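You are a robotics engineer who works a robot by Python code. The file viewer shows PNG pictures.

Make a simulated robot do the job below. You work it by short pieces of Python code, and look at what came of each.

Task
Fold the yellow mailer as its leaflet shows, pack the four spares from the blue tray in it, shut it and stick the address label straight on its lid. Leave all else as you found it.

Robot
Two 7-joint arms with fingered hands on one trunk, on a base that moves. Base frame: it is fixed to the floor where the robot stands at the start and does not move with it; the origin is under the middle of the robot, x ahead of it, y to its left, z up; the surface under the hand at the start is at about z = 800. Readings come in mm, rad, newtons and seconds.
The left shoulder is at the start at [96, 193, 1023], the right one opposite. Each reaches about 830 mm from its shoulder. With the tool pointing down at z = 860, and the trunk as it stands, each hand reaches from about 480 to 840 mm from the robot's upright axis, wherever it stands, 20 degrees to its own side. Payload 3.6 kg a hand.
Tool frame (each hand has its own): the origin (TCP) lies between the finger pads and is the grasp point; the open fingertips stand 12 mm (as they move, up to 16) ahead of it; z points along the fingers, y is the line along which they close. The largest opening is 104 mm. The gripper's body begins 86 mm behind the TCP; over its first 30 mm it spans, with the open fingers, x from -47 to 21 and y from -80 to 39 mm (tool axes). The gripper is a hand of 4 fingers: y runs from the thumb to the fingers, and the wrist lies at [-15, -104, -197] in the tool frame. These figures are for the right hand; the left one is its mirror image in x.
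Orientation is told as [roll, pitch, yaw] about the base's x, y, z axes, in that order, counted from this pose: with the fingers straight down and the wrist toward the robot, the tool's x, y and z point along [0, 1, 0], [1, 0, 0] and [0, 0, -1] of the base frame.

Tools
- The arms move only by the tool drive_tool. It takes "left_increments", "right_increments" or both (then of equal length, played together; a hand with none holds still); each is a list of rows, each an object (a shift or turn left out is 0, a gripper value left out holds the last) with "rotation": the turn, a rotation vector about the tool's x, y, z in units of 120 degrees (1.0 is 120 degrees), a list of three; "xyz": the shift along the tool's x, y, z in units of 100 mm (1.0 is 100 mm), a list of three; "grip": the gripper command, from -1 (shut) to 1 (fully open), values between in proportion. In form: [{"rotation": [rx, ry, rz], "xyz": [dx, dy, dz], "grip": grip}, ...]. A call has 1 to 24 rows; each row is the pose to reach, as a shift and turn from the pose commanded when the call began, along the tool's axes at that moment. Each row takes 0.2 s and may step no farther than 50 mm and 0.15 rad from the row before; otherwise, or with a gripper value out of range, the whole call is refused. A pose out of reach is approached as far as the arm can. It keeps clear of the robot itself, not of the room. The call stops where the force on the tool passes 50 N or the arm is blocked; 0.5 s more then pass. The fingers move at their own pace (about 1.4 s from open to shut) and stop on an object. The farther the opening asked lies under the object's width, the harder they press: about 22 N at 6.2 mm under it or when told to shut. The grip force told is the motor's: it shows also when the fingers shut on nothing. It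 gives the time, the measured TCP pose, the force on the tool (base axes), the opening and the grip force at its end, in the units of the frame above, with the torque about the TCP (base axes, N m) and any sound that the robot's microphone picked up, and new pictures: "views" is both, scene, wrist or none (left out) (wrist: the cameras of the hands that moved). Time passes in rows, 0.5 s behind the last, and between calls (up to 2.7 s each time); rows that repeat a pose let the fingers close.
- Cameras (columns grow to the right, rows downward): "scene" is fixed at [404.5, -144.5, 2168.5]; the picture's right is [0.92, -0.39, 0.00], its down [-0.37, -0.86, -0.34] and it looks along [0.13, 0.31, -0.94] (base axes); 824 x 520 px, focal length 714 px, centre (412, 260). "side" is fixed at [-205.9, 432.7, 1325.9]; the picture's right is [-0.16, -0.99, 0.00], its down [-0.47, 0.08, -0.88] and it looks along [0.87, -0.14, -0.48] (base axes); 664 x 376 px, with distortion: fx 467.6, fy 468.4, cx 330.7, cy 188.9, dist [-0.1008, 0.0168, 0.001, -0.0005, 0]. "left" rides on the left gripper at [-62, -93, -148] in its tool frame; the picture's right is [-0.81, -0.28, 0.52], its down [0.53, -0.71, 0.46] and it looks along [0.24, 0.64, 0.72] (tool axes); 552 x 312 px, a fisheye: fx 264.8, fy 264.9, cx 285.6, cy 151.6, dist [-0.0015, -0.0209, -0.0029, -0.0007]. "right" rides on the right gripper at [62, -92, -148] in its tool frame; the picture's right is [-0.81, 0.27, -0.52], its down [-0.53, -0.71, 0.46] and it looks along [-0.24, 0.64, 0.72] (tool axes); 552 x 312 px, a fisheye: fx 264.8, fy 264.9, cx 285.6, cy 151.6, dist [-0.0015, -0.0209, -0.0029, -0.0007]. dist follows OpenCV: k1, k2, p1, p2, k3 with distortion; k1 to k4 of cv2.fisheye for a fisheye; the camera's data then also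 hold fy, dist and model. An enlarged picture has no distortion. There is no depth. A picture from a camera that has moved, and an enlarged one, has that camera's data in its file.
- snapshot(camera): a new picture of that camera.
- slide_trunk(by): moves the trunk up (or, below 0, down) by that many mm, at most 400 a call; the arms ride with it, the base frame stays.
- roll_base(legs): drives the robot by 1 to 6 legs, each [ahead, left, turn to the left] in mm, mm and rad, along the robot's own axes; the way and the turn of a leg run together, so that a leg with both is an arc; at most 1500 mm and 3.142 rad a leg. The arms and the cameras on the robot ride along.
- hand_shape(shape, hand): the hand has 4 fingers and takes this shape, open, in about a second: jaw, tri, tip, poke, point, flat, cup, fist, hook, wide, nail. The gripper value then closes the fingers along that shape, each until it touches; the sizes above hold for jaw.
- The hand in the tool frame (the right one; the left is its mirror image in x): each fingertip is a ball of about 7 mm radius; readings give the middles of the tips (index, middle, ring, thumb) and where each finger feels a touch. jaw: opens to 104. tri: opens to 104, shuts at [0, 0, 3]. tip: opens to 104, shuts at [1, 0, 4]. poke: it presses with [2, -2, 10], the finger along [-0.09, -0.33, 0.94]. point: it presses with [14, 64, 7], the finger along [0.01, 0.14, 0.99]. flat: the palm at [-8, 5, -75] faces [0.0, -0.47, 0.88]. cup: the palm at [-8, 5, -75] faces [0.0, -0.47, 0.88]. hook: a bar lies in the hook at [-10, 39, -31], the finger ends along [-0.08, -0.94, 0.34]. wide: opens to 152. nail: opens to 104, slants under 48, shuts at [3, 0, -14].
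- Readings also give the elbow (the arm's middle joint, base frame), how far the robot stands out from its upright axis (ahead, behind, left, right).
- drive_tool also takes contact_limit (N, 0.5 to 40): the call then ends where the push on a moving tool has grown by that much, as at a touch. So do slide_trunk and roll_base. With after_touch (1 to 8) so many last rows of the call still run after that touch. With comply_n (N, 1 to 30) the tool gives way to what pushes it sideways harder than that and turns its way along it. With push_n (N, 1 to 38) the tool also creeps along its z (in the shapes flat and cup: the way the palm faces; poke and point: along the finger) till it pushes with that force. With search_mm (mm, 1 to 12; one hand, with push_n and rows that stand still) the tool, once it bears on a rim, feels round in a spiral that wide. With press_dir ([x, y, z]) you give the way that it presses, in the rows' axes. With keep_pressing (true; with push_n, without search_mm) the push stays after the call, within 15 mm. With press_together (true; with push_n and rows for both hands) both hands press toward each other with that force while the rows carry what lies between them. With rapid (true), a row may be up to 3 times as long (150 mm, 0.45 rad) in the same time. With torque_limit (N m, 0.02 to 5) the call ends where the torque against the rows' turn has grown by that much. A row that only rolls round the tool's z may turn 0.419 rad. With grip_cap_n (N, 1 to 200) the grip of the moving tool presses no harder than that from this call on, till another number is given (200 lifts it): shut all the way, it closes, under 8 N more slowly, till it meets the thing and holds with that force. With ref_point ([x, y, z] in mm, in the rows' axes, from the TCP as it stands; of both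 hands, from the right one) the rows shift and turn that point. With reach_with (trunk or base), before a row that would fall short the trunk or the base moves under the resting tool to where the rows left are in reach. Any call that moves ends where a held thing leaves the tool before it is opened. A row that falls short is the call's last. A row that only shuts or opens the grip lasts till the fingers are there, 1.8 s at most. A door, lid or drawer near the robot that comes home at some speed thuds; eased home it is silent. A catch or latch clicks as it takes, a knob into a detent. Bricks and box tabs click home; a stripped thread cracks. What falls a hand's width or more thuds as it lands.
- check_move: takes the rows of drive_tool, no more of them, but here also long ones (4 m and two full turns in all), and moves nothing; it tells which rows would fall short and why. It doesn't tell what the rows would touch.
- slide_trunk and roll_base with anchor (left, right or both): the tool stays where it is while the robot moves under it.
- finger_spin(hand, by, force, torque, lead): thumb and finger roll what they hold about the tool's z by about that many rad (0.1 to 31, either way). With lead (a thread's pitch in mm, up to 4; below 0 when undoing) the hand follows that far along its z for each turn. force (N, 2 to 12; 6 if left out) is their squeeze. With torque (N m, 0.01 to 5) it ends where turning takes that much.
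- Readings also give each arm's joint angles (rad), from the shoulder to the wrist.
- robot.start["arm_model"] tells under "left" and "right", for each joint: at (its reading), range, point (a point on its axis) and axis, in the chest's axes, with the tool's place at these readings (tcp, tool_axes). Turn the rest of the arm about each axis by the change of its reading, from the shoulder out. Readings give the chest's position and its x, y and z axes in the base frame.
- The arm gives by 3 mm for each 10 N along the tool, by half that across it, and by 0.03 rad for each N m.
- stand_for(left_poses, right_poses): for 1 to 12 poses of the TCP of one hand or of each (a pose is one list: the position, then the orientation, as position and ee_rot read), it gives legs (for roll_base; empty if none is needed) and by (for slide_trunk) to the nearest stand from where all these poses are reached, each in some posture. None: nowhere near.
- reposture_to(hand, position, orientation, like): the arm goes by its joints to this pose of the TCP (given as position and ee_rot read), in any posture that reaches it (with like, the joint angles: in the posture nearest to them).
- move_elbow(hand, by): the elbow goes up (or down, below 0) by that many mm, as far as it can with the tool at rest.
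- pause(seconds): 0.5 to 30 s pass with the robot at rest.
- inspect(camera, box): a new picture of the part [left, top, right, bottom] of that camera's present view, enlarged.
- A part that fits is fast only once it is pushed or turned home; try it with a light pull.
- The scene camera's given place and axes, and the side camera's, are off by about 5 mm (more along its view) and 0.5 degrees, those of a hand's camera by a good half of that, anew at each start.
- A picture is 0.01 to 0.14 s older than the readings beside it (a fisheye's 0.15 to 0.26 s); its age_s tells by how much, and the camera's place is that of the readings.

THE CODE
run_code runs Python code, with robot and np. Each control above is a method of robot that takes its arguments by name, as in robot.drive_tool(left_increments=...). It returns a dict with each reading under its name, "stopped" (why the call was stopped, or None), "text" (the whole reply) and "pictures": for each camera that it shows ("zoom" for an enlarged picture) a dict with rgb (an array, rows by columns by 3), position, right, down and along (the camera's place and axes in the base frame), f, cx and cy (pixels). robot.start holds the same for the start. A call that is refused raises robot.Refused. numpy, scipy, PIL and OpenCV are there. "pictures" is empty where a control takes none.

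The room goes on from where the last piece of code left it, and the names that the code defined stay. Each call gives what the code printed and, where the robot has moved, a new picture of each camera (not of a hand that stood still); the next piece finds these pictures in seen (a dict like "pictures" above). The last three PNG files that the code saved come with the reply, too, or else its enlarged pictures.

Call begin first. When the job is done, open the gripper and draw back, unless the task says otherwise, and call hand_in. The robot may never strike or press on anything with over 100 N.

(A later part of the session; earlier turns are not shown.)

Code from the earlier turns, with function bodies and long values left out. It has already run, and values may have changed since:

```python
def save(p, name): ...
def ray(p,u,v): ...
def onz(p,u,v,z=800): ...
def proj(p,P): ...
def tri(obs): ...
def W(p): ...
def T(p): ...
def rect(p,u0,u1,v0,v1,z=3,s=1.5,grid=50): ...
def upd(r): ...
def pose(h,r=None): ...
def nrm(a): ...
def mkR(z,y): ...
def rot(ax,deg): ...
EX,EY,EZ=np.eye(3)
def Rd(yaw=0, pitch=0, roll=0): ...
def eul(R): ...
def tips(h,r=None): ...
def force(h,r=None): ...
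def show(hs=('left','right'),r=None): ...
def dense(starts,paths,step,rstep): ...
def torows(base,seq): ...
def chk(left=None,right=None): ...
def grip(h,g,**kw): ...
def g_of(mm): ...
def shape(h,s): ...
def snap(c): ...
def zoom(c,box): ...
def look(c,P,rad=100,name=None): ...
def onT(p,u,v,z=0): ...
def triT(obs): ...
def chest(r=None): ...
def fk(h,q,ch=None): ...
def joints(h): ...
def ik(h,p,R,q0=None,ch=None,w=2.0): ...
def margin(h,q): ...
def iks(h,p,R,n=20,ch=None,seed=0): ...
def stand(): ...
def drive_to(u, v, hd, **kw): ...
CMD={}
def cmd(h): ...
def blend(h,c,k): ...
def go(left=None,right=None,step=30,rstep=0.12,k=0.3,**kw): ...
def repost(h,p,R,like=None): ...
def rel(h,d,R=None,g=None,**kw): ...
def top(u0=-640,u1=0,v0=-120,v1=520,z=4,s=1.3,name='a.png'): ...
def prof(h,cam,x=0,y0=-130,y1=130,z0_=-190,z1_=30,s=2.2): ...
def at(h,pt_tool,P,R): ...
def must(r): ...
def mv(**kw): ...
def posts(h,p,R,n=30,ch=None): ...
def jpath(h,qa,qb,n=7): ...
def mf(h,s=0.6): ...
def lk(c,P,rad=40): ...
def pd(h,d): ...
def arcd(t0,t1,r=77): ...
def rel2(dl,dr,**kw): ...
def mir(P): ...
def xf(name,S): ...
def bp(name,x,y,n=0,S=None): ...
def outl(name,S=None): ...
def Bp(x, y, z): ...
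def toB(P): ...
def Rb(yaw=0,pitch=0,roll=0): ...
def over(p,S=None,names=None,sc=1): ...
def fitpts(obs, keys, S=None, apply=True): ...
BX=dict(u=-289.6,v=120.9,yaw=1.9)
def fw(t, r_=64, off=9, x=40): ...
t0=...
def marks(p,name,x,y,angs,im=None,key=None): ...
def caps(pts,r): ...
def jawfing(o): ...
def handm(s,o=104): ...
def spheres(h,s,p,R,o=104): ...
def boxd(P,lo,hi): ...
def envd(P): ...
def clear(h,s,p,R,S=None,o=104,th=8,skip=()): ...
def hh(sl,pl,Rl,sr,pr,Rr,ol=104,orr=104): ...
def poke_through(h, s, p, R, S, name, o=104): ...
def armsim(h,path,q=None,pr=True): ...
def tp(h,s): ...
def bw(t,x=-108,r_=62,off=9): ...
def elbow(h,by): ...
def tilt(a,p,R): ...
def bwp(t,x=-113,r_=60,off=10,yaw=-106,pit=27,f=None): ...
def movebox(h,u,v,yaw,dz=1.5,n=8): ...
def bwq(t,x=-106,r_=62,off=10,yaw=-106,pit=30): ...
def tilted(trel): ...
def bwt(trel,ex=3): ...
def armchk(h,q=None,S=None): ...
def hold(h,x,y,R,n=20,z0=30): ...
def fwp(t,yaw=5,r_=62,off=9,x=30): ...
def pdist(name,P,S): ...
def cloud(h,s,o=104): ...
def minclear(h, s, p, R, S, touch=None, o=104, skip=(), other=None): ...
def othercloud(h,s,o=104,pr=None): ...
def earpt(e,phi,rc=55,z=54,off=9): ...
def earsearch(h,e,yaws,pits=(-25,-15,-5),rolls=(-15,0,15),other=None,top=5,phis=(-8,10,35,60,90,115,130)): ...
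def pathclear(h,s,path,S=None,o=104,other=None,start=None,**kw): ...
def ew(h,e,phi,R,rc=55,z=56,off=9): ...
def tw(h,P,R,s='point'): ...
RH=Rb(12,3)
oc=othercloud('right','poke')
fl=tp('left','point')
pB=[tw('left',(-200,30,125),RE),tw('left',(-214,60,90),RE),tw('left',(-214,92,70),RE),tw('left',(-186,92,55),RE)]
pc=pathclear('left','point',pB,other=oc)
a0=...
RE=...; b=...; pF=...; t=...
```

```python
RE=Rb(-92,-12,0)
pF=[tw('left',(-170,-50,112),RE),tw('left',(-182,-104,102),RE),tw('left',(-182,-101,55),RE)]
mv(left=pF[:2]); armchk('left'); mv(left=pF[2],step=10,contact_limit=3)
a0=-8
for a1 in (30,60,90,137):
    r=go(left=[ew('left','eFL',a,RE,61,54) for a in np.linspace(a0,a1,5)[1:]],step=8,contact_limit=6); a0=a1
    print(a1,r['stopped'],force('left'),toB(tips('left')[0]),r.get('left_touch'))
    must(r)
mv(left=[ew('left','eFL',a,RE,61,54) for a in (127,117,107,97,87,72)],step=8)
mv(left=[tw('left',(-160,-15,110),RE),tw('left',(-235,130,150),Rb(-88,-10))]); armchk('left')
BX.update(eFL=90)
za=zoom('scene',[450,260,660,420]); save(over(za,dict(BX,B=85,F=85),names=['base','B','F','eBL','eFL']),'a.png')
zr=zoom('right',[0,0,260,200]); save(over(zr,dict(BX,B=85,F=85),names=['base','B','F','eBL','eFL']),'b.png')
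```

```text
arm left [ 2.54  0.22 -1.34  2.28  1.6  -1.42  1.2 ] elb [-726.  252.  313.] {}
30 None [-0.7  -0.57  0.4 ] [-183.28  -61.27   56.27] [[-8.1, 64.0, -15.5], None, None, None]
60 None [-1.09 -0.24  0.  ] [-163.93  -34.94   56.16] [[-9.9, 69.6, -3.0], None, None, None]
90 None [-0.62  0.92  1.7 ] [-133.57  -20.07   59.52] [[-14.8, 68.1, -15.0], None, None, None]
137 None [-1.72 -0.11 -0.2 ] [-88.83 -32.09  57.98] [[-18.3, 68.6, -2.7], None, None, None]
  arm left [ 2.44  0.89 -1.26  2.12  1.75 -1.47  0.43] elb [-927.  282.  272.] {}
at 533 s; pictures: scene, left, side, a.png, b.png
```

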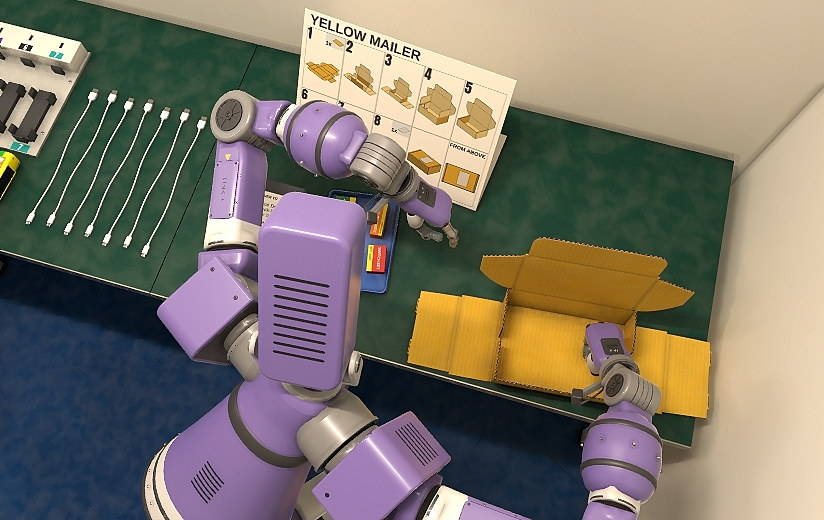

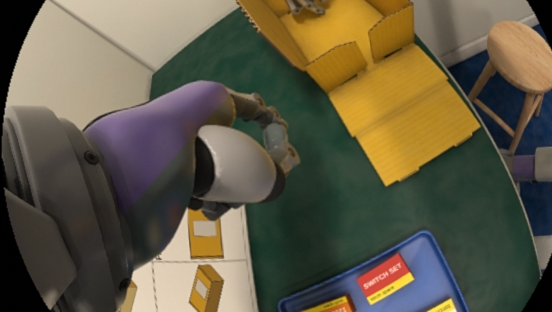

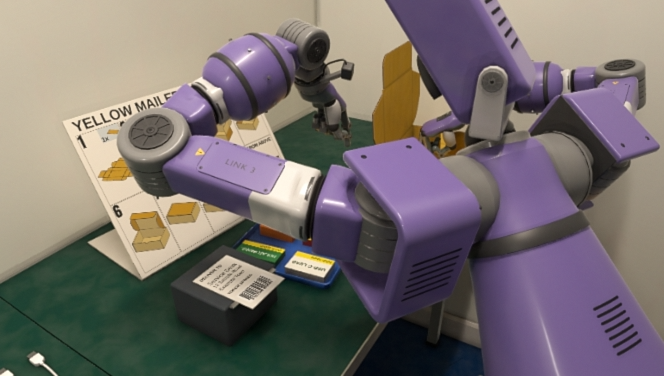

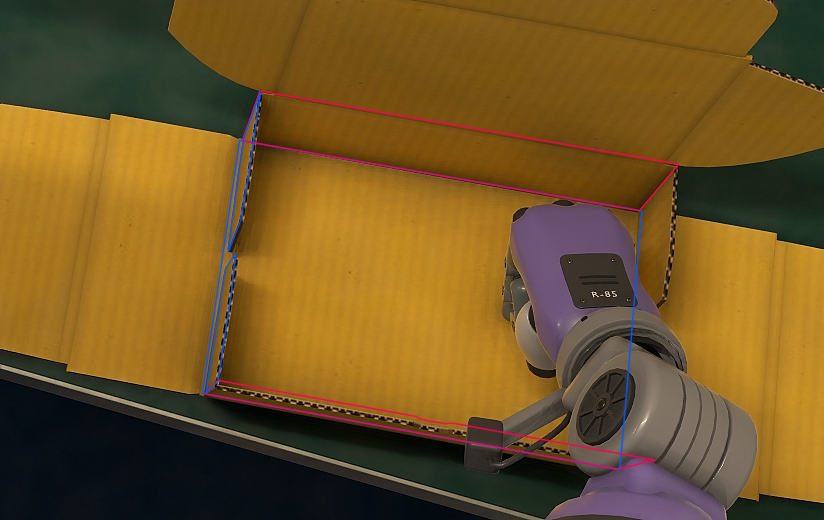

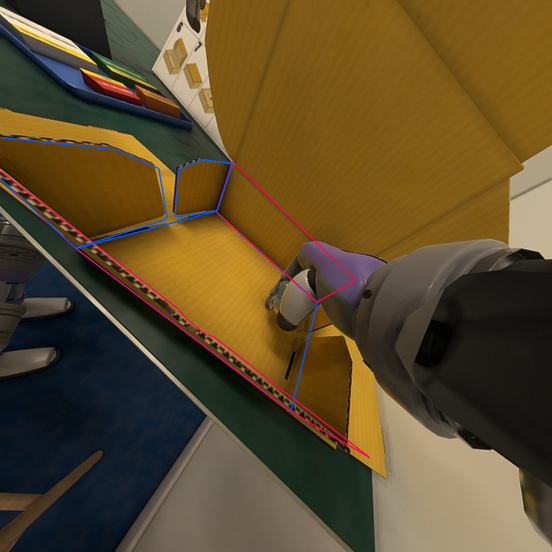

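```python
BX.update(B=85,F=83)
rel('right',[0,0,100]); mv(right=tw('right',(30,-150,120),Rb(0,15),'poke')); shape('right','point')
RP=Rb(-115,15)
path=[tw('left',(-200,140,110),Rb(-105,5)),tw('left',(-150,125,60),RP),tw('left',(-97,106,55),RP)]
print(pathclear('left','point',path)); print(armsim('left',path))
mv(left=path[0]); armchk('left'); mv(left=path[1:],step=12,contact_limit=3); armchk('left')
r=go(left=tw('left',(-97,60,55),RP),step=3,contact_limit=4); show('left')
za=zoom('scene',[390,200,730,440]); save(over(za),'a.png')
```

```text
(13.8, 'index', 'B', 28, 29)
   e0 [ 2.16  0.98 -1.25  2.05  1.72 -1.1  -0.08] m0.46 elb [-948.  282.  214.] {}
   e0 [ 1.93  0.86 -1.24  1.89  1.78 -0.89 -0.44] m0.62 elb [-916.  286.  163.] {'printer': 24}
   e0 [ 1.96  0.69 -1.29  1.79  1.69 -0.86 -0.36] m0.72 elb [-863.  292.  160.] {'printer': 21}
[ 1.96  0.69 -1.29  1.79  1.69 -0.86 -0.36]
  arm left [ 2.14  0.97 -1.23  2.06  1.71 -1.1  -0.06] elb [-948.  282.  211.] {}
  arm left [ 1.97  0.69 -1.29  1.79  1.69 -0.85 -0.36] elb [-863.  292.  158.] {'printer': 16}
L p [-433.23  192.13   37.4 ] z [0.25, -0.08, -0.97] y [0.91, -0.32, 0.26] F [-1.19  0.83  0.4 ] open 95.8 gf 0.0 elb [-855.  293.  160.]
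  > left_touch: [[-19.3, 68.2, 4.1], -, -, -]
at 550 s; pictures: scene, right, left, side, a.png
```

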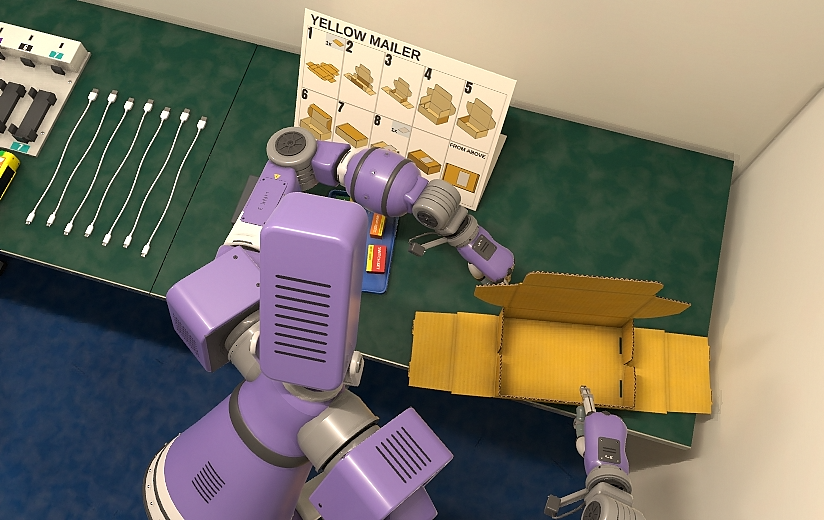

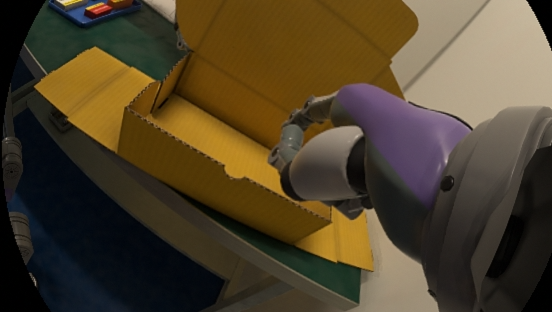

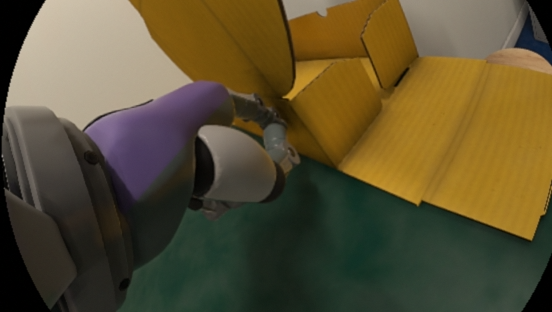

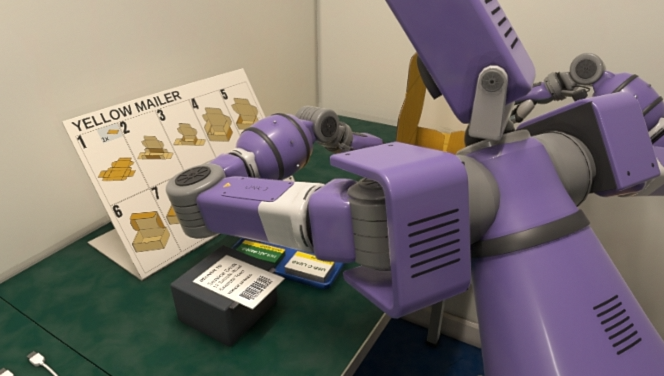

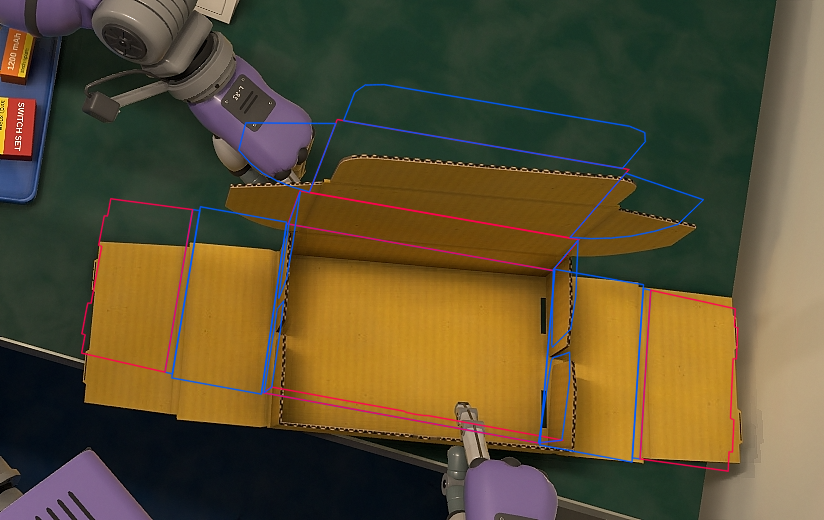

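```python
zr=zoom('right',[20,20,300,260])
fitpts([(za,'iL',-286,73.3,101,242),(za,'iL',-286,-73.3,85,403),(za,'iR',286,73.3,732,297),(za,'iR',286,-73.3,740,463),(za,'oL',-203.3,-80.7,177,419),(za,'base',117.4,42.2,543,315),(za,'F',-121.5,-158,280,424),(za,'F',121.5,-158,574,447),(za,'B',-121.5,158,290,224),(za,'B',121.5,158,571,256),(za,'eFR',196.3,-139.5,574,362),(za,'eFL',-196.3,-139.5,282,337),(za,'eBR',196.3,139.5,569,346),(za,'dR',182,281.5,696,226),(za,'dL',-182,281.5,229,185)],['u','v','yaw','F','B','lid','eFR','eFL','eBR'])
save(over(zr),'b.png'); save(over(zoom('scene',[460,280,670,430]),names=['base','B','F','eBL','eFL','eBR','eFR']),'a.png')
```

```text
{'u': -270.8, 'v': 89.5, 'yaw': 10.7, 'F': 82.3, 'B': 90.2, 'lid': 2.2, 'eFR': 87.5, 'eFL': 88.8, 'eBR': 88.4} res mm [-1.3  0.4 -0.4 -0.9 -1.8  1.7 -1.7 -0.5  0.3  0.  -0.2  0.5  0.  -0.6  0.9  3.1 -0.   3.9  1.4 -2.2  0.2 -1.3  0.2 -2.6  0.1 -1.6  0.4 -0.8  2.3  1. ]
at 550 s; pictures: b.png, a.png
```

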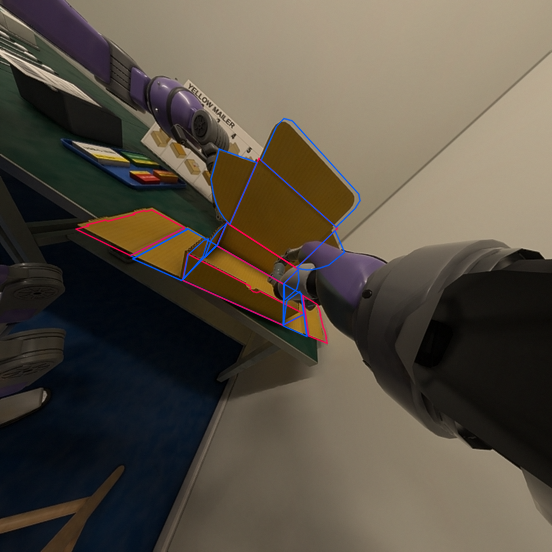

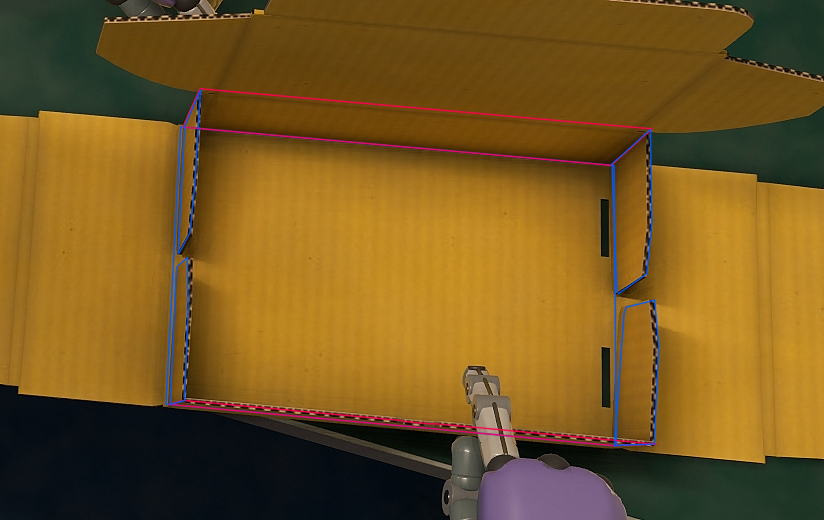

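```python
RQ=Rb(8,35)
path=[tw('right',(-20,-130,120),Rb(5,25)),tw('right',(-75,-125,62),RQ),tw('right',(-80,-104,62),RQ)]
print(pathclear('right','point',path)); t=chk(right=path); print(t[:100])
mv(right=path[:2]); mv(right=path[2],step=5,contact_limit=3)
r=go(right=tw('right',(-80,-83,62),RQ),step=2,contact_limit=3); show(); print(toB(tips('right')[0]))
mv(right=tw('right',(-80,-120,62),RQ),step=8)
save(over(zoom('scene',[460,280,670,430]),dict(BX,F=90),names=['base','B','F','eBL','eFL','eBR','eFR']),'a.png')
```

```text
(8.3, 'index', 'F', 21, 22)
every row is in reach
right fingertips at the last pose, as now bent (base frame): [[657.0, -48.0, 8
L p [-433.24  191.98   37.5 ] z [0.25, -0.09, -0.96] y [0.91, -0.32, 0.26] F [ 0.02  0.92 -0.2 ] open 95.8 gf 0.3 elb [-857.  293.  161.]
R p [-303.94  -53.42   22.8 ] z [-0.18, 0.54, -0.82] y [-0.26, 0.78, 0.57] F [ 0.99 -2.16  1.4 ] open 95.9 gf 0.1 elb [-406. -435.   16.]
  > left_touch: [[-17.5, 68.1, 5.8], -, -, -]
  > right_touch: [[10.1, 68.5, 5.2], -, -, -]
[-80.08 -85.83  58.55]
at 557 s; pictures: scene, right, left, side, a.png
```

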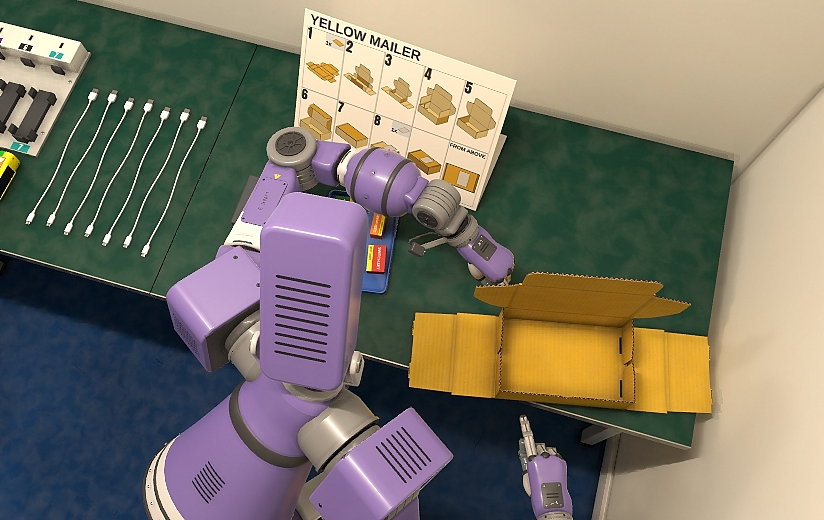

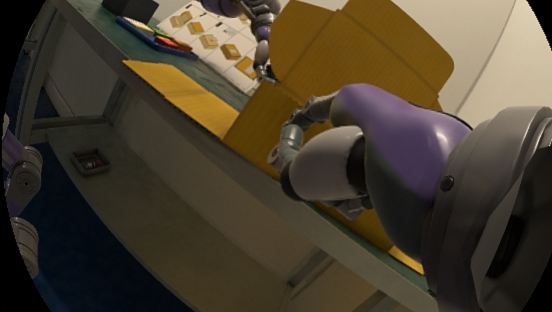

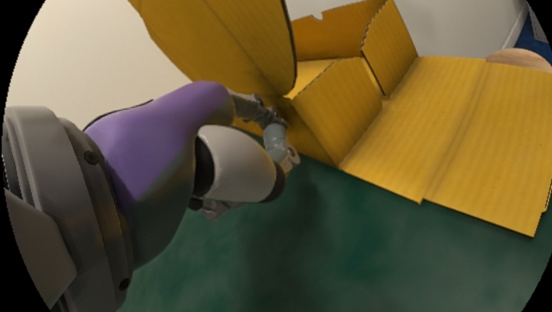

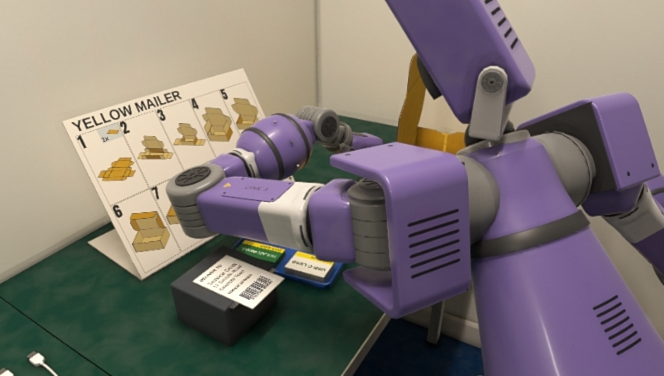

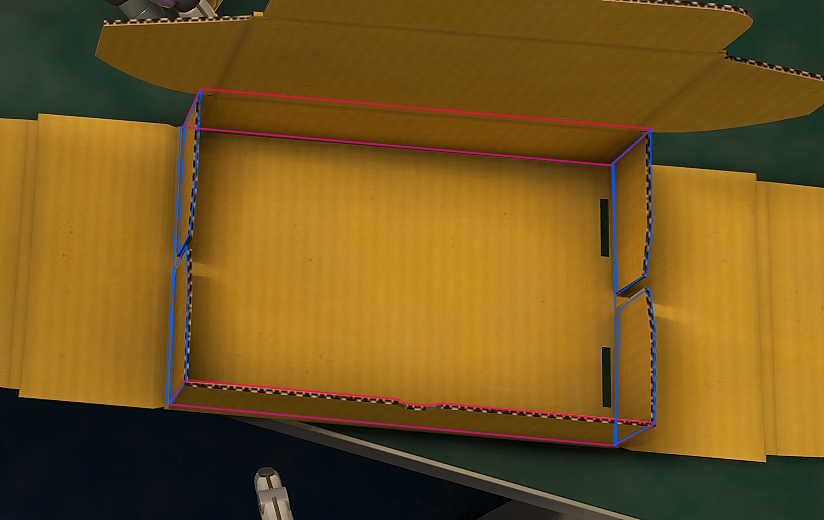

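```python
BX.update(F=88.5,B=90,yaw=11.0,eFR=88,eFL=89,eBL=90,eBR=89)
mv(left=[tw('left',(-110,112,58),RP),tw('left',(-190,140,70),RP),tw('left',(-230,140,150),Rb(-100,0))],step=15); armchk('left')
mv(right=tw('right',(20,-130,150),Rb(5,15)))
def chest_at(u,v,hd):
    (u0,v0),h0=stand(); c,C=chest(); Q=rot(EZ,hd-h0); return np.array([u,v,0])+Q@(c-[u0,v0,0]),Q@C
def side_S(sd,o,al): return dict(BX,**{'o'+sd:o,'s'+sd:al/2,'i'+sd:al/2})
def liftL(t,R=None):
    R=Rb(-50,50-t*0.25) if R is None else R; return (at('left',fl,bp('iL',-235,-63,-9,side_S('L',t,0)),R),R)
def rollpose(sd,h,o,al,op,d,pit=None,y=-5,gap=2,yawd=0):
    # middle fingertip on the inner panel at d from its crease; thumb on the outer wall if pit is None
    sx=1 if sd=='R' else -1; S=side_S(sd,o,al); m=1 if h=='right' else -1
    fpt=np.array([-11*m,op/2+7,4.]); tpt=np.array([0,-op/2-7,2.]); P=bp('i'+sd,sx*(210+d),y+11,-8.5,S)
    def mk(pt): R=Rb(90*sx+yawd,pt); return at(h,fpt,P,R),R
    if pit is None:
        pit=55
        for pt in np.arange(55,-30,-0.5):
            p,R=mk(pt); T_=toB(p+R@tpt); pit=pt
            if sx*T_[0]-123>8.5+gap-1e-6 or pt<-25: 
                continue
        g=[(abs(sx*toB(mk(pt)[0]+mk(pt)[1]@tpt)[0]-123-8.5-gap),pt) for pt in np.arange(0,80,0.5)]; pit=min(g)[1]
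    p,R=mk(pit); return p,R,pit,toB(p+R@tpt),toB(P)
for al,op,d in ((60,54,42),(75,54,46),(90,54,48),(105,54,50),(120,54,53),(135,54,58),(145,46,58),(155,36,56),(165,26,54),(180,10,50)):
    p,R,pit,Tt,Pf=rollpose('L','left',90,al,op,d); print(al,op,'pit',pit,'thumb',Tt.round(0),'fing',Pf.round(0),clear('left','jaw',p,R,side_S('L',90,al),o=op,th=6))
key=[liftL(-8),liftL(45),liftL(90),rollpose('L','left',50,0,54,50,45)[:2],rollpose('L','left',90,0,54,45,50)[:2],rollpose('L','left',90,90,54,48)[:2],rollpose('L','left',90,135,54,58)[:2]]
RH=Rb(5,3)
for st in ((-826,-335,-33),(-800,-380,-25),(-860,-340,-40),(-830,-400,-33)):
    ch=chest_at(*st); print(st)
    for h,ws in (('left',key),('right',[tw('right',(30,10,10),RH,'poke')])):
        sh=fk(h,joints(h),ch)[2][1]; print('  ',h,[int(np.linalg.norm(w[0]+w[1]@[15 if h=='left' else -15,-104,-197]-sh)) for w in ws],[(ch[1].T@(w[0]+w[1]@[15,-104,-197]-ch[0])).round(0).tolist() for w in ws[:1]])
```

```text
arm left [ 2.33  1.01 -1.18  2.28  1.72 -1.28  0.36] elb [-960.  277.  246.] {}
60 54 pit 49.0 thumb [-134.   -5.   66.] fing [-88.   6. 116.] index-iL:0 middle-iL:0 ring-iL:4 thumb-eFL:3 thumb-oL:2
75 54 pit 35.0 thumb [-134.   -5.   70.] fing [-77.   6. 108.] index-iL:0 middle-iL:0 ring-iL:4 thumb-eFL:4 thumb-oL:2
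90 54 pit 23.5 thumb [-133.   -5.   70.] fing [-70.   6.  96.] index-iL:-0 middle-iL:-0 ring-iL:4 thumb-eFL:4 thumb-oL:2 thumb-sL:5
105 54 pit 14.5 thumb [-134.   -5.   67.] fing [-67.   6.  82.] index-iL:-0 middle-iL:-0 ring-iL:3 thumb-eFL:3 thumb-oL:2 thumb-sL:5
120 54 pit 14.0 thumb [-134.   -5.   52.] fing [-67.   6.  67.] index-iL:-0 middle-iL:-0 ring-iL:3 thumb-eFL:3 thumb-oL:2
135 54 pit 22.0 thumb [-134.   -5.   26.] fing [-70.   6.  50.] index-iL:0 middle-iL:0 ring-iL:2 thumb-eFL:3 thumb-oL:2
145 46 pit 20.0 thumb [-133.   -5.   23.] fing [-76.   6.  42.] index-iL:-0 middle-iL:-0 ring-iL:1 thumb-eFL:3 thumb-oL:2
155 36 pit 17.0 thumb [-133.   -5.   24.] fing [-85.   6.  37.] index-iL:-0 middle-iL:-0 ring-iL:1 thumb-eFL:3 thumb-oL:2
165 26 pit 13.5 thumb [-134.   -5.   26.] fing [-94.   6.  33.] index-iL:0 middle-iL:-0 ring-iL:0 thumb-eFL:3 thumb-oL:2
180 10 pit 5.0 thumb [-132.   -5.   32.] fing [-108.    6.   32.] index-eFL:6 index-iL:0 middle-eBL:5 middle-iL:0 ring-eBL:4 ring-iL:-0 thumb-eFL:1 thumb-eBL:6 thumb-oL:0
(-826, -335, -33)
   left [367, 305, 370, 274, 346, 434, 439] [[251.0, -55.0, -144.0]]
   right [546] [[427.0, -329.0, 292.0]]
(-800, -380, -25)
   left [363, 301, 371, 313, 381, 464, 469] [[267.0, -39.0, -132.0]]
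   right [536] [[410.0, -367.0, 279.0]]
(-860, -340, -40)
   left [376, 316, 381, 278, 352, 440, 445] [[275.0, -53.0, -126.0]]
   right [595] [[476.0, -276.0, 329.0]]
(-830, -400, -33)
   left [366, 306, 376, 319, 386, 470, 475] [[296.0, -23.0, -110.0]]
   right [593] [[472.0, -297.0, 326.0]]
at 562 s; pictures: scene, right, left, side
```

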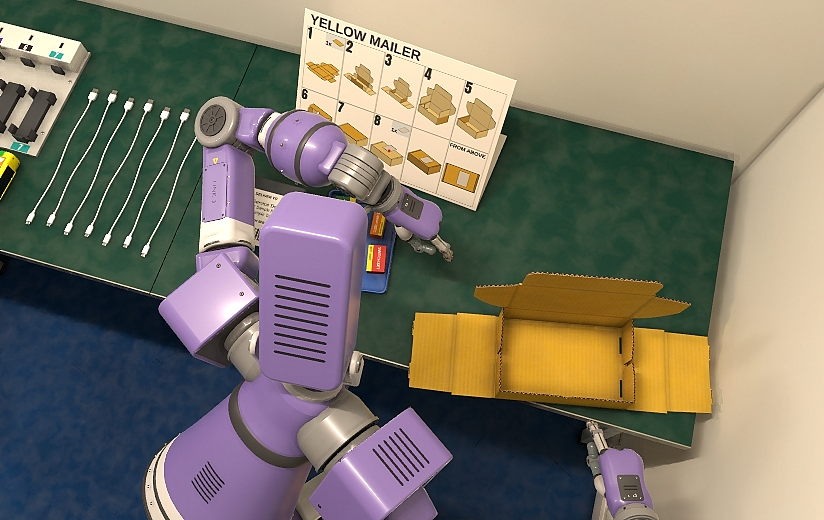

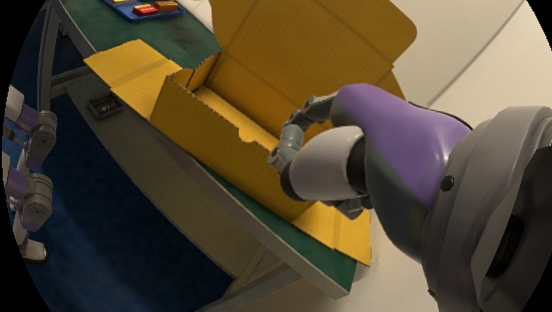

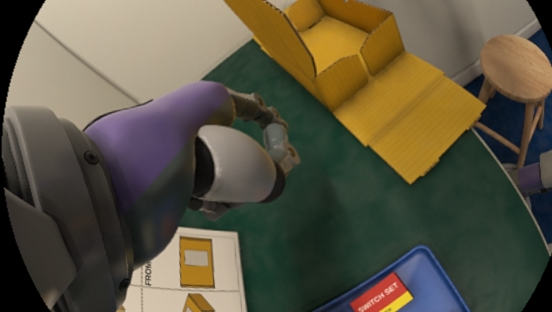

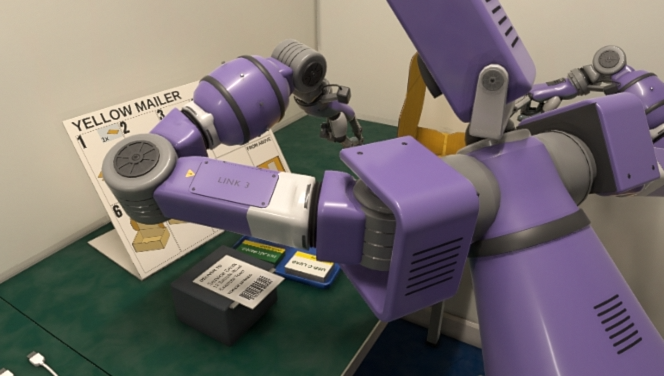

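```python
r=drive_to(-800,-368,-27); CMD.clear(); print(r['stopped'],stand()); show()
shape('right','poke')
RH=Rb(2,3)
mv(right=[tw('right',(30,-90,135),RH,'poke'),tw('right',(25,10,112),RH,'poke')])
hold('right',25,10,RH,24)
oc=othercloud('right','poke')
R0_=liftL(0)[1]
path=[tw('left',(-290,-60,130),Rb(-70,20)),tw('left',(-270,-125,70),Rb(-55,40)),tw('left',(-262,-105,-16),R0_),liftL(-7)]
print(pathclear('left','point',path,other=oc)); print(chk(left=path+[liftL(t) for t in (20,45,70,90)])[:250])
for t in (0,30,60,90): print(t,clear('left','point',*liftL(t),side_S('L',t,0)))
armsim('left',path+[liftL(t) for t in (45,90)]);
```

```text
None (array([-796.98, -365.46]), np.float64(-27.423321958662413))
L p [-683.72   48.48  150.1 ] z [0.0, 0.0, -1.0] y [0.99, 0.11, 0.0] F [-0.07 -1.34  1.1 ] open 96.1 gf 0.0 elb [-1058.    91.   249.]
R p [-262.06 -198.76  131.4 ] z [-0.1, 0.24, -0.97] y [-0.36, 0.9, 0.26] F [ 0.33 -0.25  0.2 ] open 95.9 gf 0.1 elb [-330. -536.  138.]
R p [-244.25  102.49   13.3 ] z [-0.01, 0.06, -1.0] y [-0.22, 0.97, 0.06] F [0.5  0.02 8.5 ] open 0.0 gf 0.1 elb [-288. -274.  272.]
  > right_touch: [[4.6, 2.2, 9.8], -, -, -]
  arm right [-0.57  2.29  0.93  1.25  2.35 -0.69 -0.68] elb [-288. -276.  272.] {}
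(2.7, 'index', 'iL', 51, 52)
left hand would fall short: row 1, 2, 3, 4, 5, 6, 7 (row 1: joint 4 at its end (1 is at the shoulder); short by 74.0 mm and 0.314 rad; another posture of the arm reaches the last pose; with reach_with the robot looks for a place from which the rows a
0 index-iL:-9 middle-iL:5
30 index-iL:-3
60 index-iL:0
90 index-iL:0
   e44 [ 2.06  0.36 -1.09  2.48  0.94 -1.85  1.27] m0.03 elb [-862.  117.  176.] {'printer': 38}
   e23 [ 2.68 -0.37 -2.04  2.48  0.71 -1.98  2.67] m0.03 elb [-682.  -23.  324.] {}
   e55 [ 2.38 -0.37 -2.42  2.29  0.33 -1.98  2.68] m0.03 elb [-676.    3.  235.] {}
   e34 [ 2.35 -0.37 -2.52  2.16  0.27 -1.98  2.7 ] m0.03 elb [-677.    5.  225.] {}
   e0 [ 2.58 -0.22 -2.1   2.33  0.54 -1.93  2.48] m0.08 elb [-710.   21.  305.] {}
   e0 [ 2.65 -0.12 -1.84  2.06  0.78 -1.61  2.11] m0.28 elb [-734.   31.  332.] {}
at 573 s; pictures: scene, right, left, side
```

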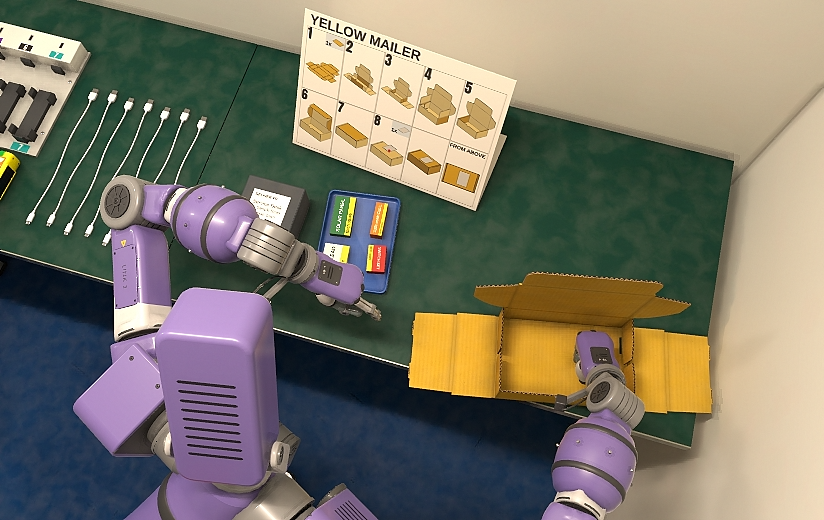

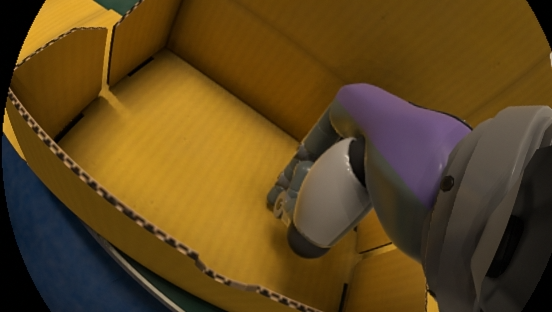

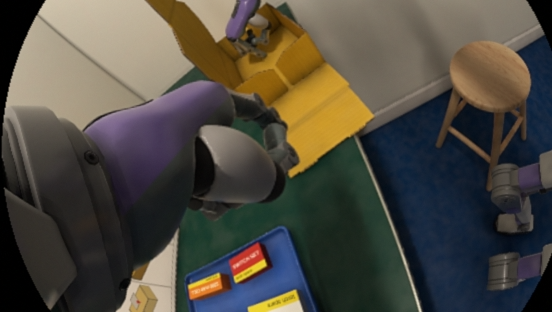

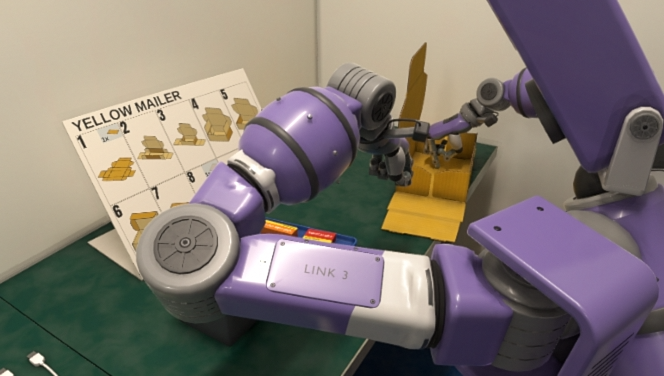

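```python
q=joints('left').copy(); q[3]=2.48; pts=fk('left',q)[2]; print('min wrist dist',np.linalg.norm(pts[5]-pts[1])); q[3]=0.5; pts=fk('left',q)[2]; print('max',np.linalg.norm(pts[5]-pts[1]))
rel('right',[0,0,100]); mv(right=tw('right',(30,-110,130),RH,'poke'))
c_lo=chest()
r=upd(robot.slide_trunk(by=140)); CMD.clear(); show(); print(c_lo,chest(),r['trunk travel left (down, up)'])
for h in ('left','right'): print(h,fk(h,joints(h))[2][1])
```

```text
min wrist dist 251.1382550494422
max 595.8714260957396
L p [-683.09   49.77  289.3 ] z [0.01, -0.0, -1.0] y [0.99, 0.11, 0.01] F [ 0.04 -1.    0.  ] open 96.1 gf 0.0 elb [-1022.    92.   317.]
R p [-217.06  -16.12  269.5 ] z [-0.01, 0.05, -1.0] y [-0.22, 0.97, 0.05] F [ 0.33 -0.25 -0.1 ] open 0.0 gf 0.0 elb [-294. -386.  444.]
(array([-759.55, -290.16,  225.1 ]), array([[ 0.37, -0.89,  0.28],
       [ 0.71,  0.46,  0.54],
       [-0.61,  0.  ,  0.8 ]])) (array([-771.7 , -313.23,  355.1 ]), array([[ 0.4 , -0.89,  0.23],
       [ 0.77,  0.46,  0.44],
       [-0.5 ,  0.  ,  0.87]])) [-380.0, 157.0]
left [-934.5  -208.88  345.15]
right [-592.88 -386.82  345.11]
at 578 s; pictures: scene, right, left, side
```

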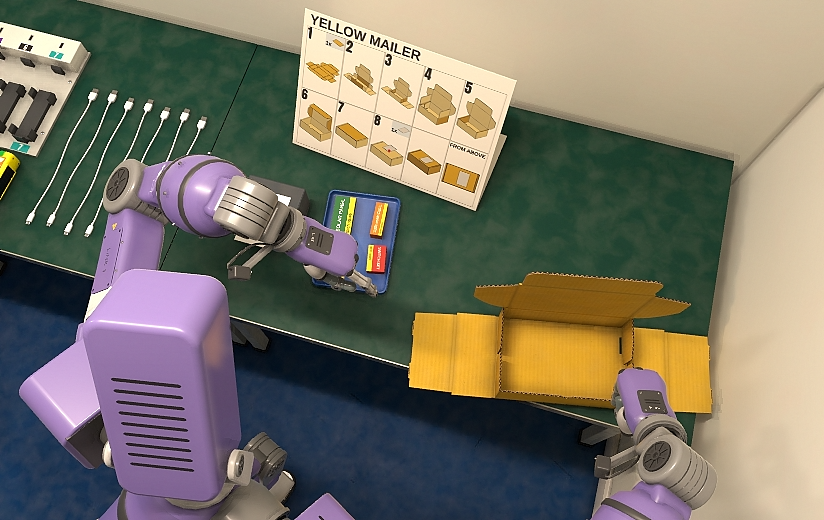

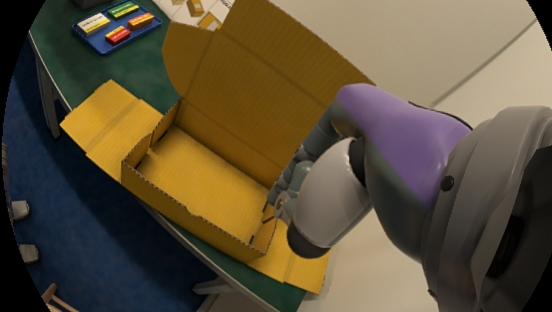

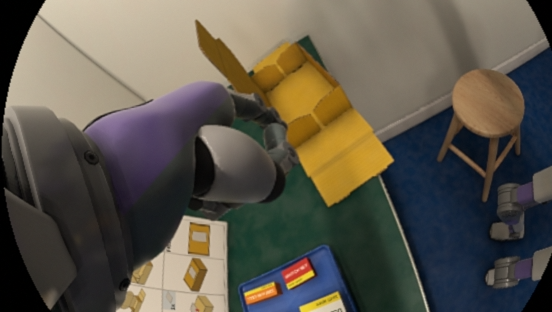

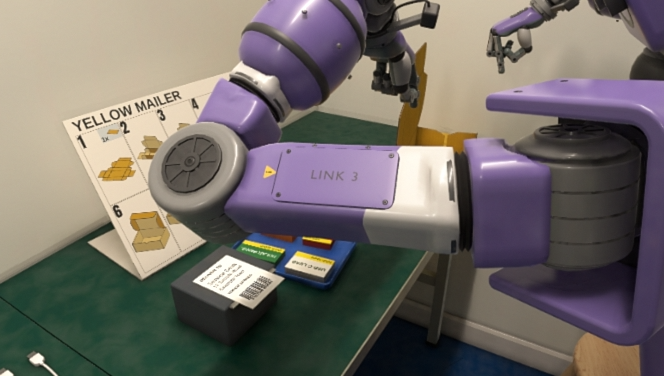

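```python
mv(right=[tw('right',(25,-40,135),RH,'poke'),tw('right',(20,10,112),RH,'poke')])
hold('right',20,10,RH,24); oc=othercloud('right','poke')
def liftL(t,yaw,pit,x=-270,y=-58): R=Rb(yaw,pit); return (at('left',fl,bp('iL',x,y,-9,side_S('L',t,0)),R),R)
for yaw,pit in ((-65,15),(-65,25),(-55,15),(-75,10),(-55,30)):
    R=Rb(yaw,pit)
    path=[tw('left',(-330,-40,120),Rb(-80,5)),tw('left',(-310,-90,50),R),tw('left',(-305,-90,-16),R),liftL(-4,yaw,pit)]
    print(yaw,pit,pathclear('left','point',path,other=oc),chk(left=path+[liftL(t,yaw,pit+t*0.2) for t in (20,45,70,90)])[:120].split('\n')[0])
    print('    ',[clear('left','point',*liftL(t,yaw,pit+t*0.2),side_S('L',t,0),th=5) for t in (0,30,60,90)])
```

```text
R p [-250.92  100.54   13.1 ] z [-0.01, 0.05, -1.0] y [-0.22, 0.97, 0.06] F [-0.18 -0.41 10.2 ] open 0.0 gf 0.1 elb [-312. -254.  322.]
  > right_touch: [[4.7, 1.8, 10.5], -, -, -]
  arm right [-1.08  2.42  1.06  0.98  2.48 -0.58 -0.94] elb [-310. -252.  322.] {}
-65 15 (-9.4, 'index', 'iL', 53, 55) left hand would fall short: row 1, 2, 3 (row 1: joint 4 at its end (1 is at the shoulder); short by 55.0 mm and 0.087 ra
     ['index-iL:-7', 'index-iL:-7', 'index-iL:1', 'index-iL:1']
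-65 25 (-8.0, 'index', 'iL', 55, 56) left hand would fall short: row 1, 2, 3, 4, 5 (row 1: joint 4 at its end (1 is at the shoulder); short by 55.0 mm and 0.
     ['index-iL:-7', 'index-iL:-5', 'index-iL:0', 'index-iL:1']
-55 15 (-9.4, 'index', 'iL', 54, 56) left hand would fall short: row 1, 2, 3 (row 1: joint 4 at its end (1 is at the shoulder); short by 55.0 mm and 0.087 ra
     ['index-iL:-7', 'index-iL:-7', 'index-iL:0', 'index-iL:1']
-75 10 (-9.4, 'index', 'iL', 53, 54) left hand would fall short: row 1, 2, 3 (row 1: joint 4 at its end (1 is at the shoulder); short by 55.0 mm and 0.087 ra
     ['index-iL:-7', 'index-iL:-8', 'index-iL:0', 'index-iL:1']
-55 30 (-8.7, 'index', 'iL', 56, 57) left hand would fall short: row 1, 2, 3, 4, 5, 6, 7 (row 1: joint 4 at its end (1 is at the shoulder); short by 55.0 mm 
     ['index-iL:-8', 'index-iL:-4', 'index-iL:0', 'index-iL:1']
at 584 s; pictures: scene, right, side
```

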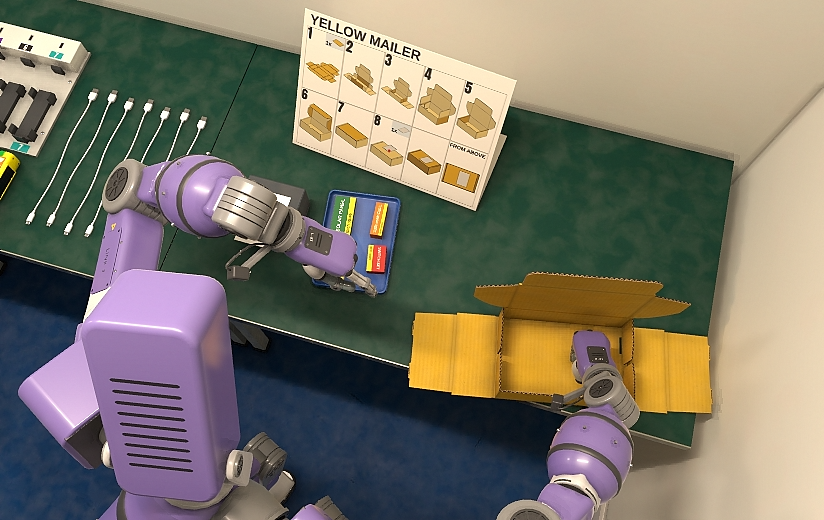

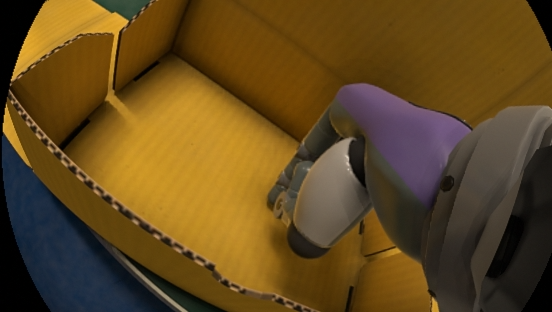

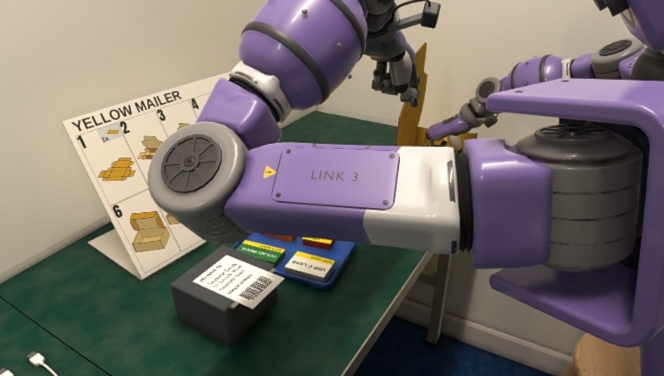

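```python
def wd(h,w): return int(np.linalg.norm(w[0]+w[1]@[15 if h=='left' else -15,-104,-197]-fk(h,joints(h))[2][1]))
for yaw,pit in ((-65,15),(-75,15),(-55,10),(-70,22)):
    R=Rb(yaw,pit)
    path=[tw('left',(-260,30,130),Rb(-90,5)),tw('left',(-235,-60,80),Rb(-75,8)),tw('left',(-255,-103,30),R),tw('left',(-262,-100,-24),R),liftL(-7,yaw,pit,-277,-60)]
    full=path+[liftL(t,yaw,pit+t*0.2,-277+t*0.1,-60+t*0.15) for t in (20,45,70,90)]
    print(yaw,pit,[wd('left',w) for w in full],pathclear('left','point',path,other=oc),chk(left=full)[:120].split('\n')[0])
```

```text
-65 15 [346, 302, 297, 326, 321, 282, 283, 318, 362] (-6.2, 'index', 'iL', 62, 64) every row is in reach
-75 15 [346, 302, 293, 322, 322, 283, 283, 317, 360] (-6.2, 'index', 'iL', 60, 63) every row is in reach
-55 10 [346, 302, 311, 334, 325, 289, 294, 331, 375] (-7.7, 'index', 'iL', 62, 64) every row is in reach
-70 22 [346, 302, 299, 332, 329, 289, 287, 320, 365] (-3.0, 'index', 'iL', 62, 64) every row is in reach
at 584 s; pictures: scene, side
```

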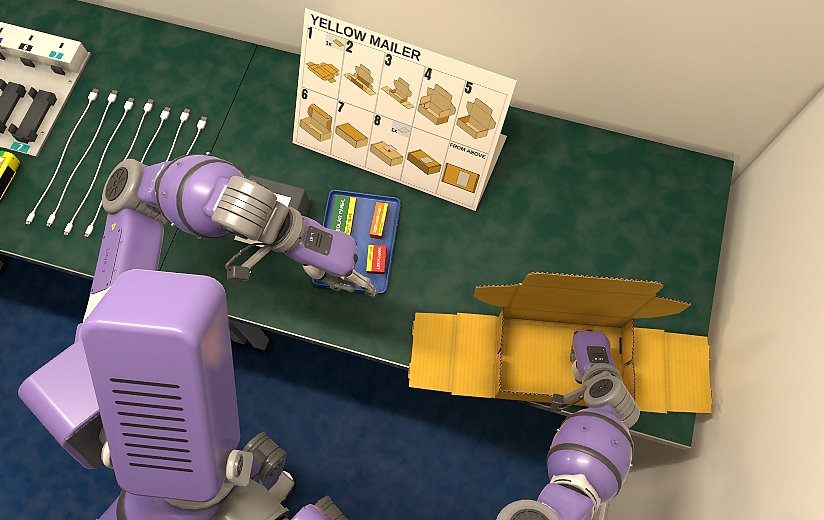

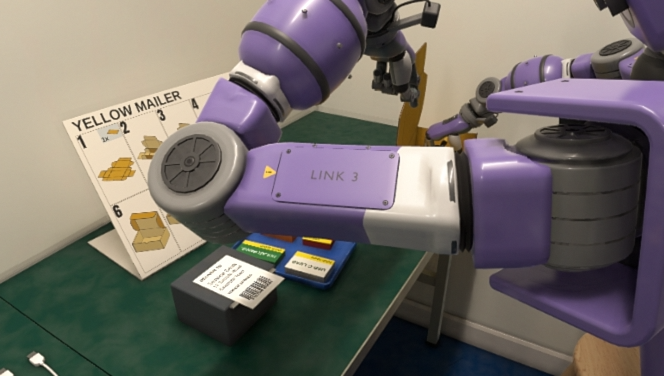

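```python
yaw,pit=-68,22; R=Rb(yaw,pit)
path=[tw('left',(-260,30,130),Rb(-90,5)),tw('left',(-235,-60,80),Rb(-75,8)),tw('left',(-262,-103,35),R),tw('left',(-272,-100,-27),R),tw('left',(-273,-61,-27),R)]
print(pathclear('left','point',path,other=oc),clear('left','point',*path[-1],th=12))
mv(left=path[:3]); armchk('left'); mv(left=path[3:],step=10,contact_limit=3); armchk('left')
def lw(t): return liftL(t,yaw-t*0.1,pit+t*0.2,-273+t*0.1,-61+t*0.2)
t0=-7
for t1 in (10,25,45):
    r=go(left=[lw(t) for t in np.linspace(t0,t1,4)[1:]],step=8,contact_limit=6); t0=t1
    print(t1,r['stopped'],force('left'),r.get('left_touch')); must(r)
armchk('left')
za=zoom('scene',[390,260,600,430]); save(over(za,side_S('L',45,0),names=['base','oL','sL','iL']),'a.png')
```

```text
(-1.7, 'index', 'iL', 62, 64) index-iL:-2 ring-table:8
  arm left [ 1.03  0.47 -1.46  2.33 -0.33 -1.37  1.08] elb [-969.  -28.   92.] {'table': 34}
STOPPED: stopped in row 11 (left hand): the force on the tool changed by as much as was asked; the commanded pose now lies on the row's line, as far along as the tool got
L p [-582.41  -50.58  -51.9 ] z [0.31, 0.21, -0.93] y [0.78, 0.5, 0.38] F [-0.11 -0.34 -0.3 ] open 96.1 gf 0.0 elb [-1003.   -30.    99.]
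R p [-250.53  100.86   13.3 ] z [-0.02, 0.06, -1.0] y [-0.22, 0.97, 0.06] F [-0.75 -6.68 23.9 ] open 0.0 gf 0.0 elb [-312. -253.  320.]
  > right_touch: [[5.2, 3.9, 11.1], -, -, -]
Traceback (most recent call last):
  File "code97", line 5, in <module>
    mv(left=path[:3]); armchk('left'); mv(left=path[3:],step=10,contact_limit=3); armchk('left')
                                       ~~^^^^^^^^^^^^^^^^^^^^^^^^^^^^^^^^^^^^^^^
  File "code20", line 6, in mv
    def mv(**kw): return must(go(**kw))
                         ~~~~^^^^^^^^^^
  File "code20", line 4, in must
    if r['stopped']: show(r=r); raise SystemExit('halt: '+str(r['stopped']))
                                ^^^^^^^^^^^^^^^^^^^^^^^^^^^^^^^^^^^^^^^^^^^^
SystemExit: halt: stopped in row 11 (left hand): the force on the tool changed by as much as was asked; the commanded pose now lies on the row's line, as far along as the tool got
at 593 s; pictures: scene, left, side
```

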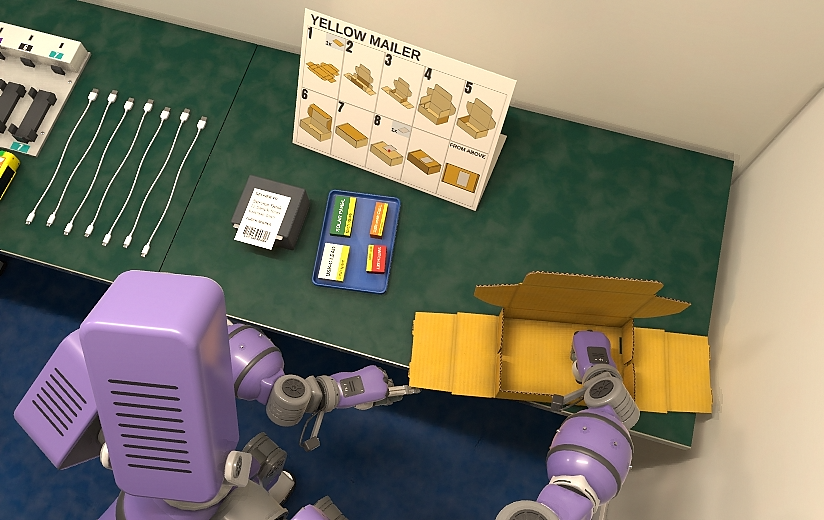

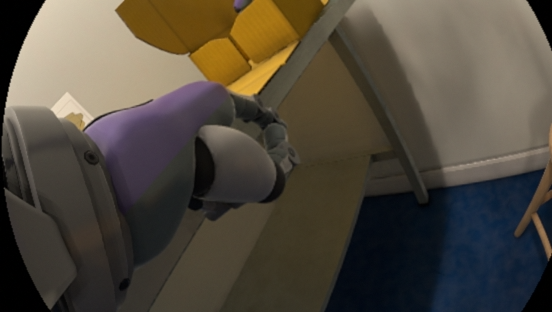

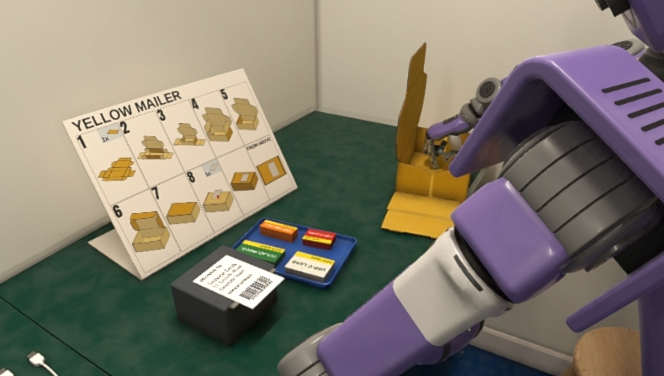

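```python
print(toB(tips('left')), clear('left','point',*pose('left'),th=15)); armchk('left')
elbow('left',70)
save(np.hstack([zoom('left',[200,30,360,190])['rgb'][:520],zoom('scene',[370,350,450,420])['rgb']]),'a.png')
```

```text
[[-273.59  -69.04  -27.66]
 [-362.36  -79.4    -1.02]
 [-373.09  -67.23    3.08]
 [-308.25  -87.61  -15.71]] index-iL:-4 ring-table:14
  arm left [ 1.    0.58 -1.47  2.17 -0.39 -1.12  1.19] elb [-1004.   -28.    99.] {'table': 41}
  arm left [ 1.45  0.52 -1.96  2.17 -0.36 -1.28  1.61] elb [-949.   47.  165.] {}
at 594 s; pictures: scene, side, a.png
```

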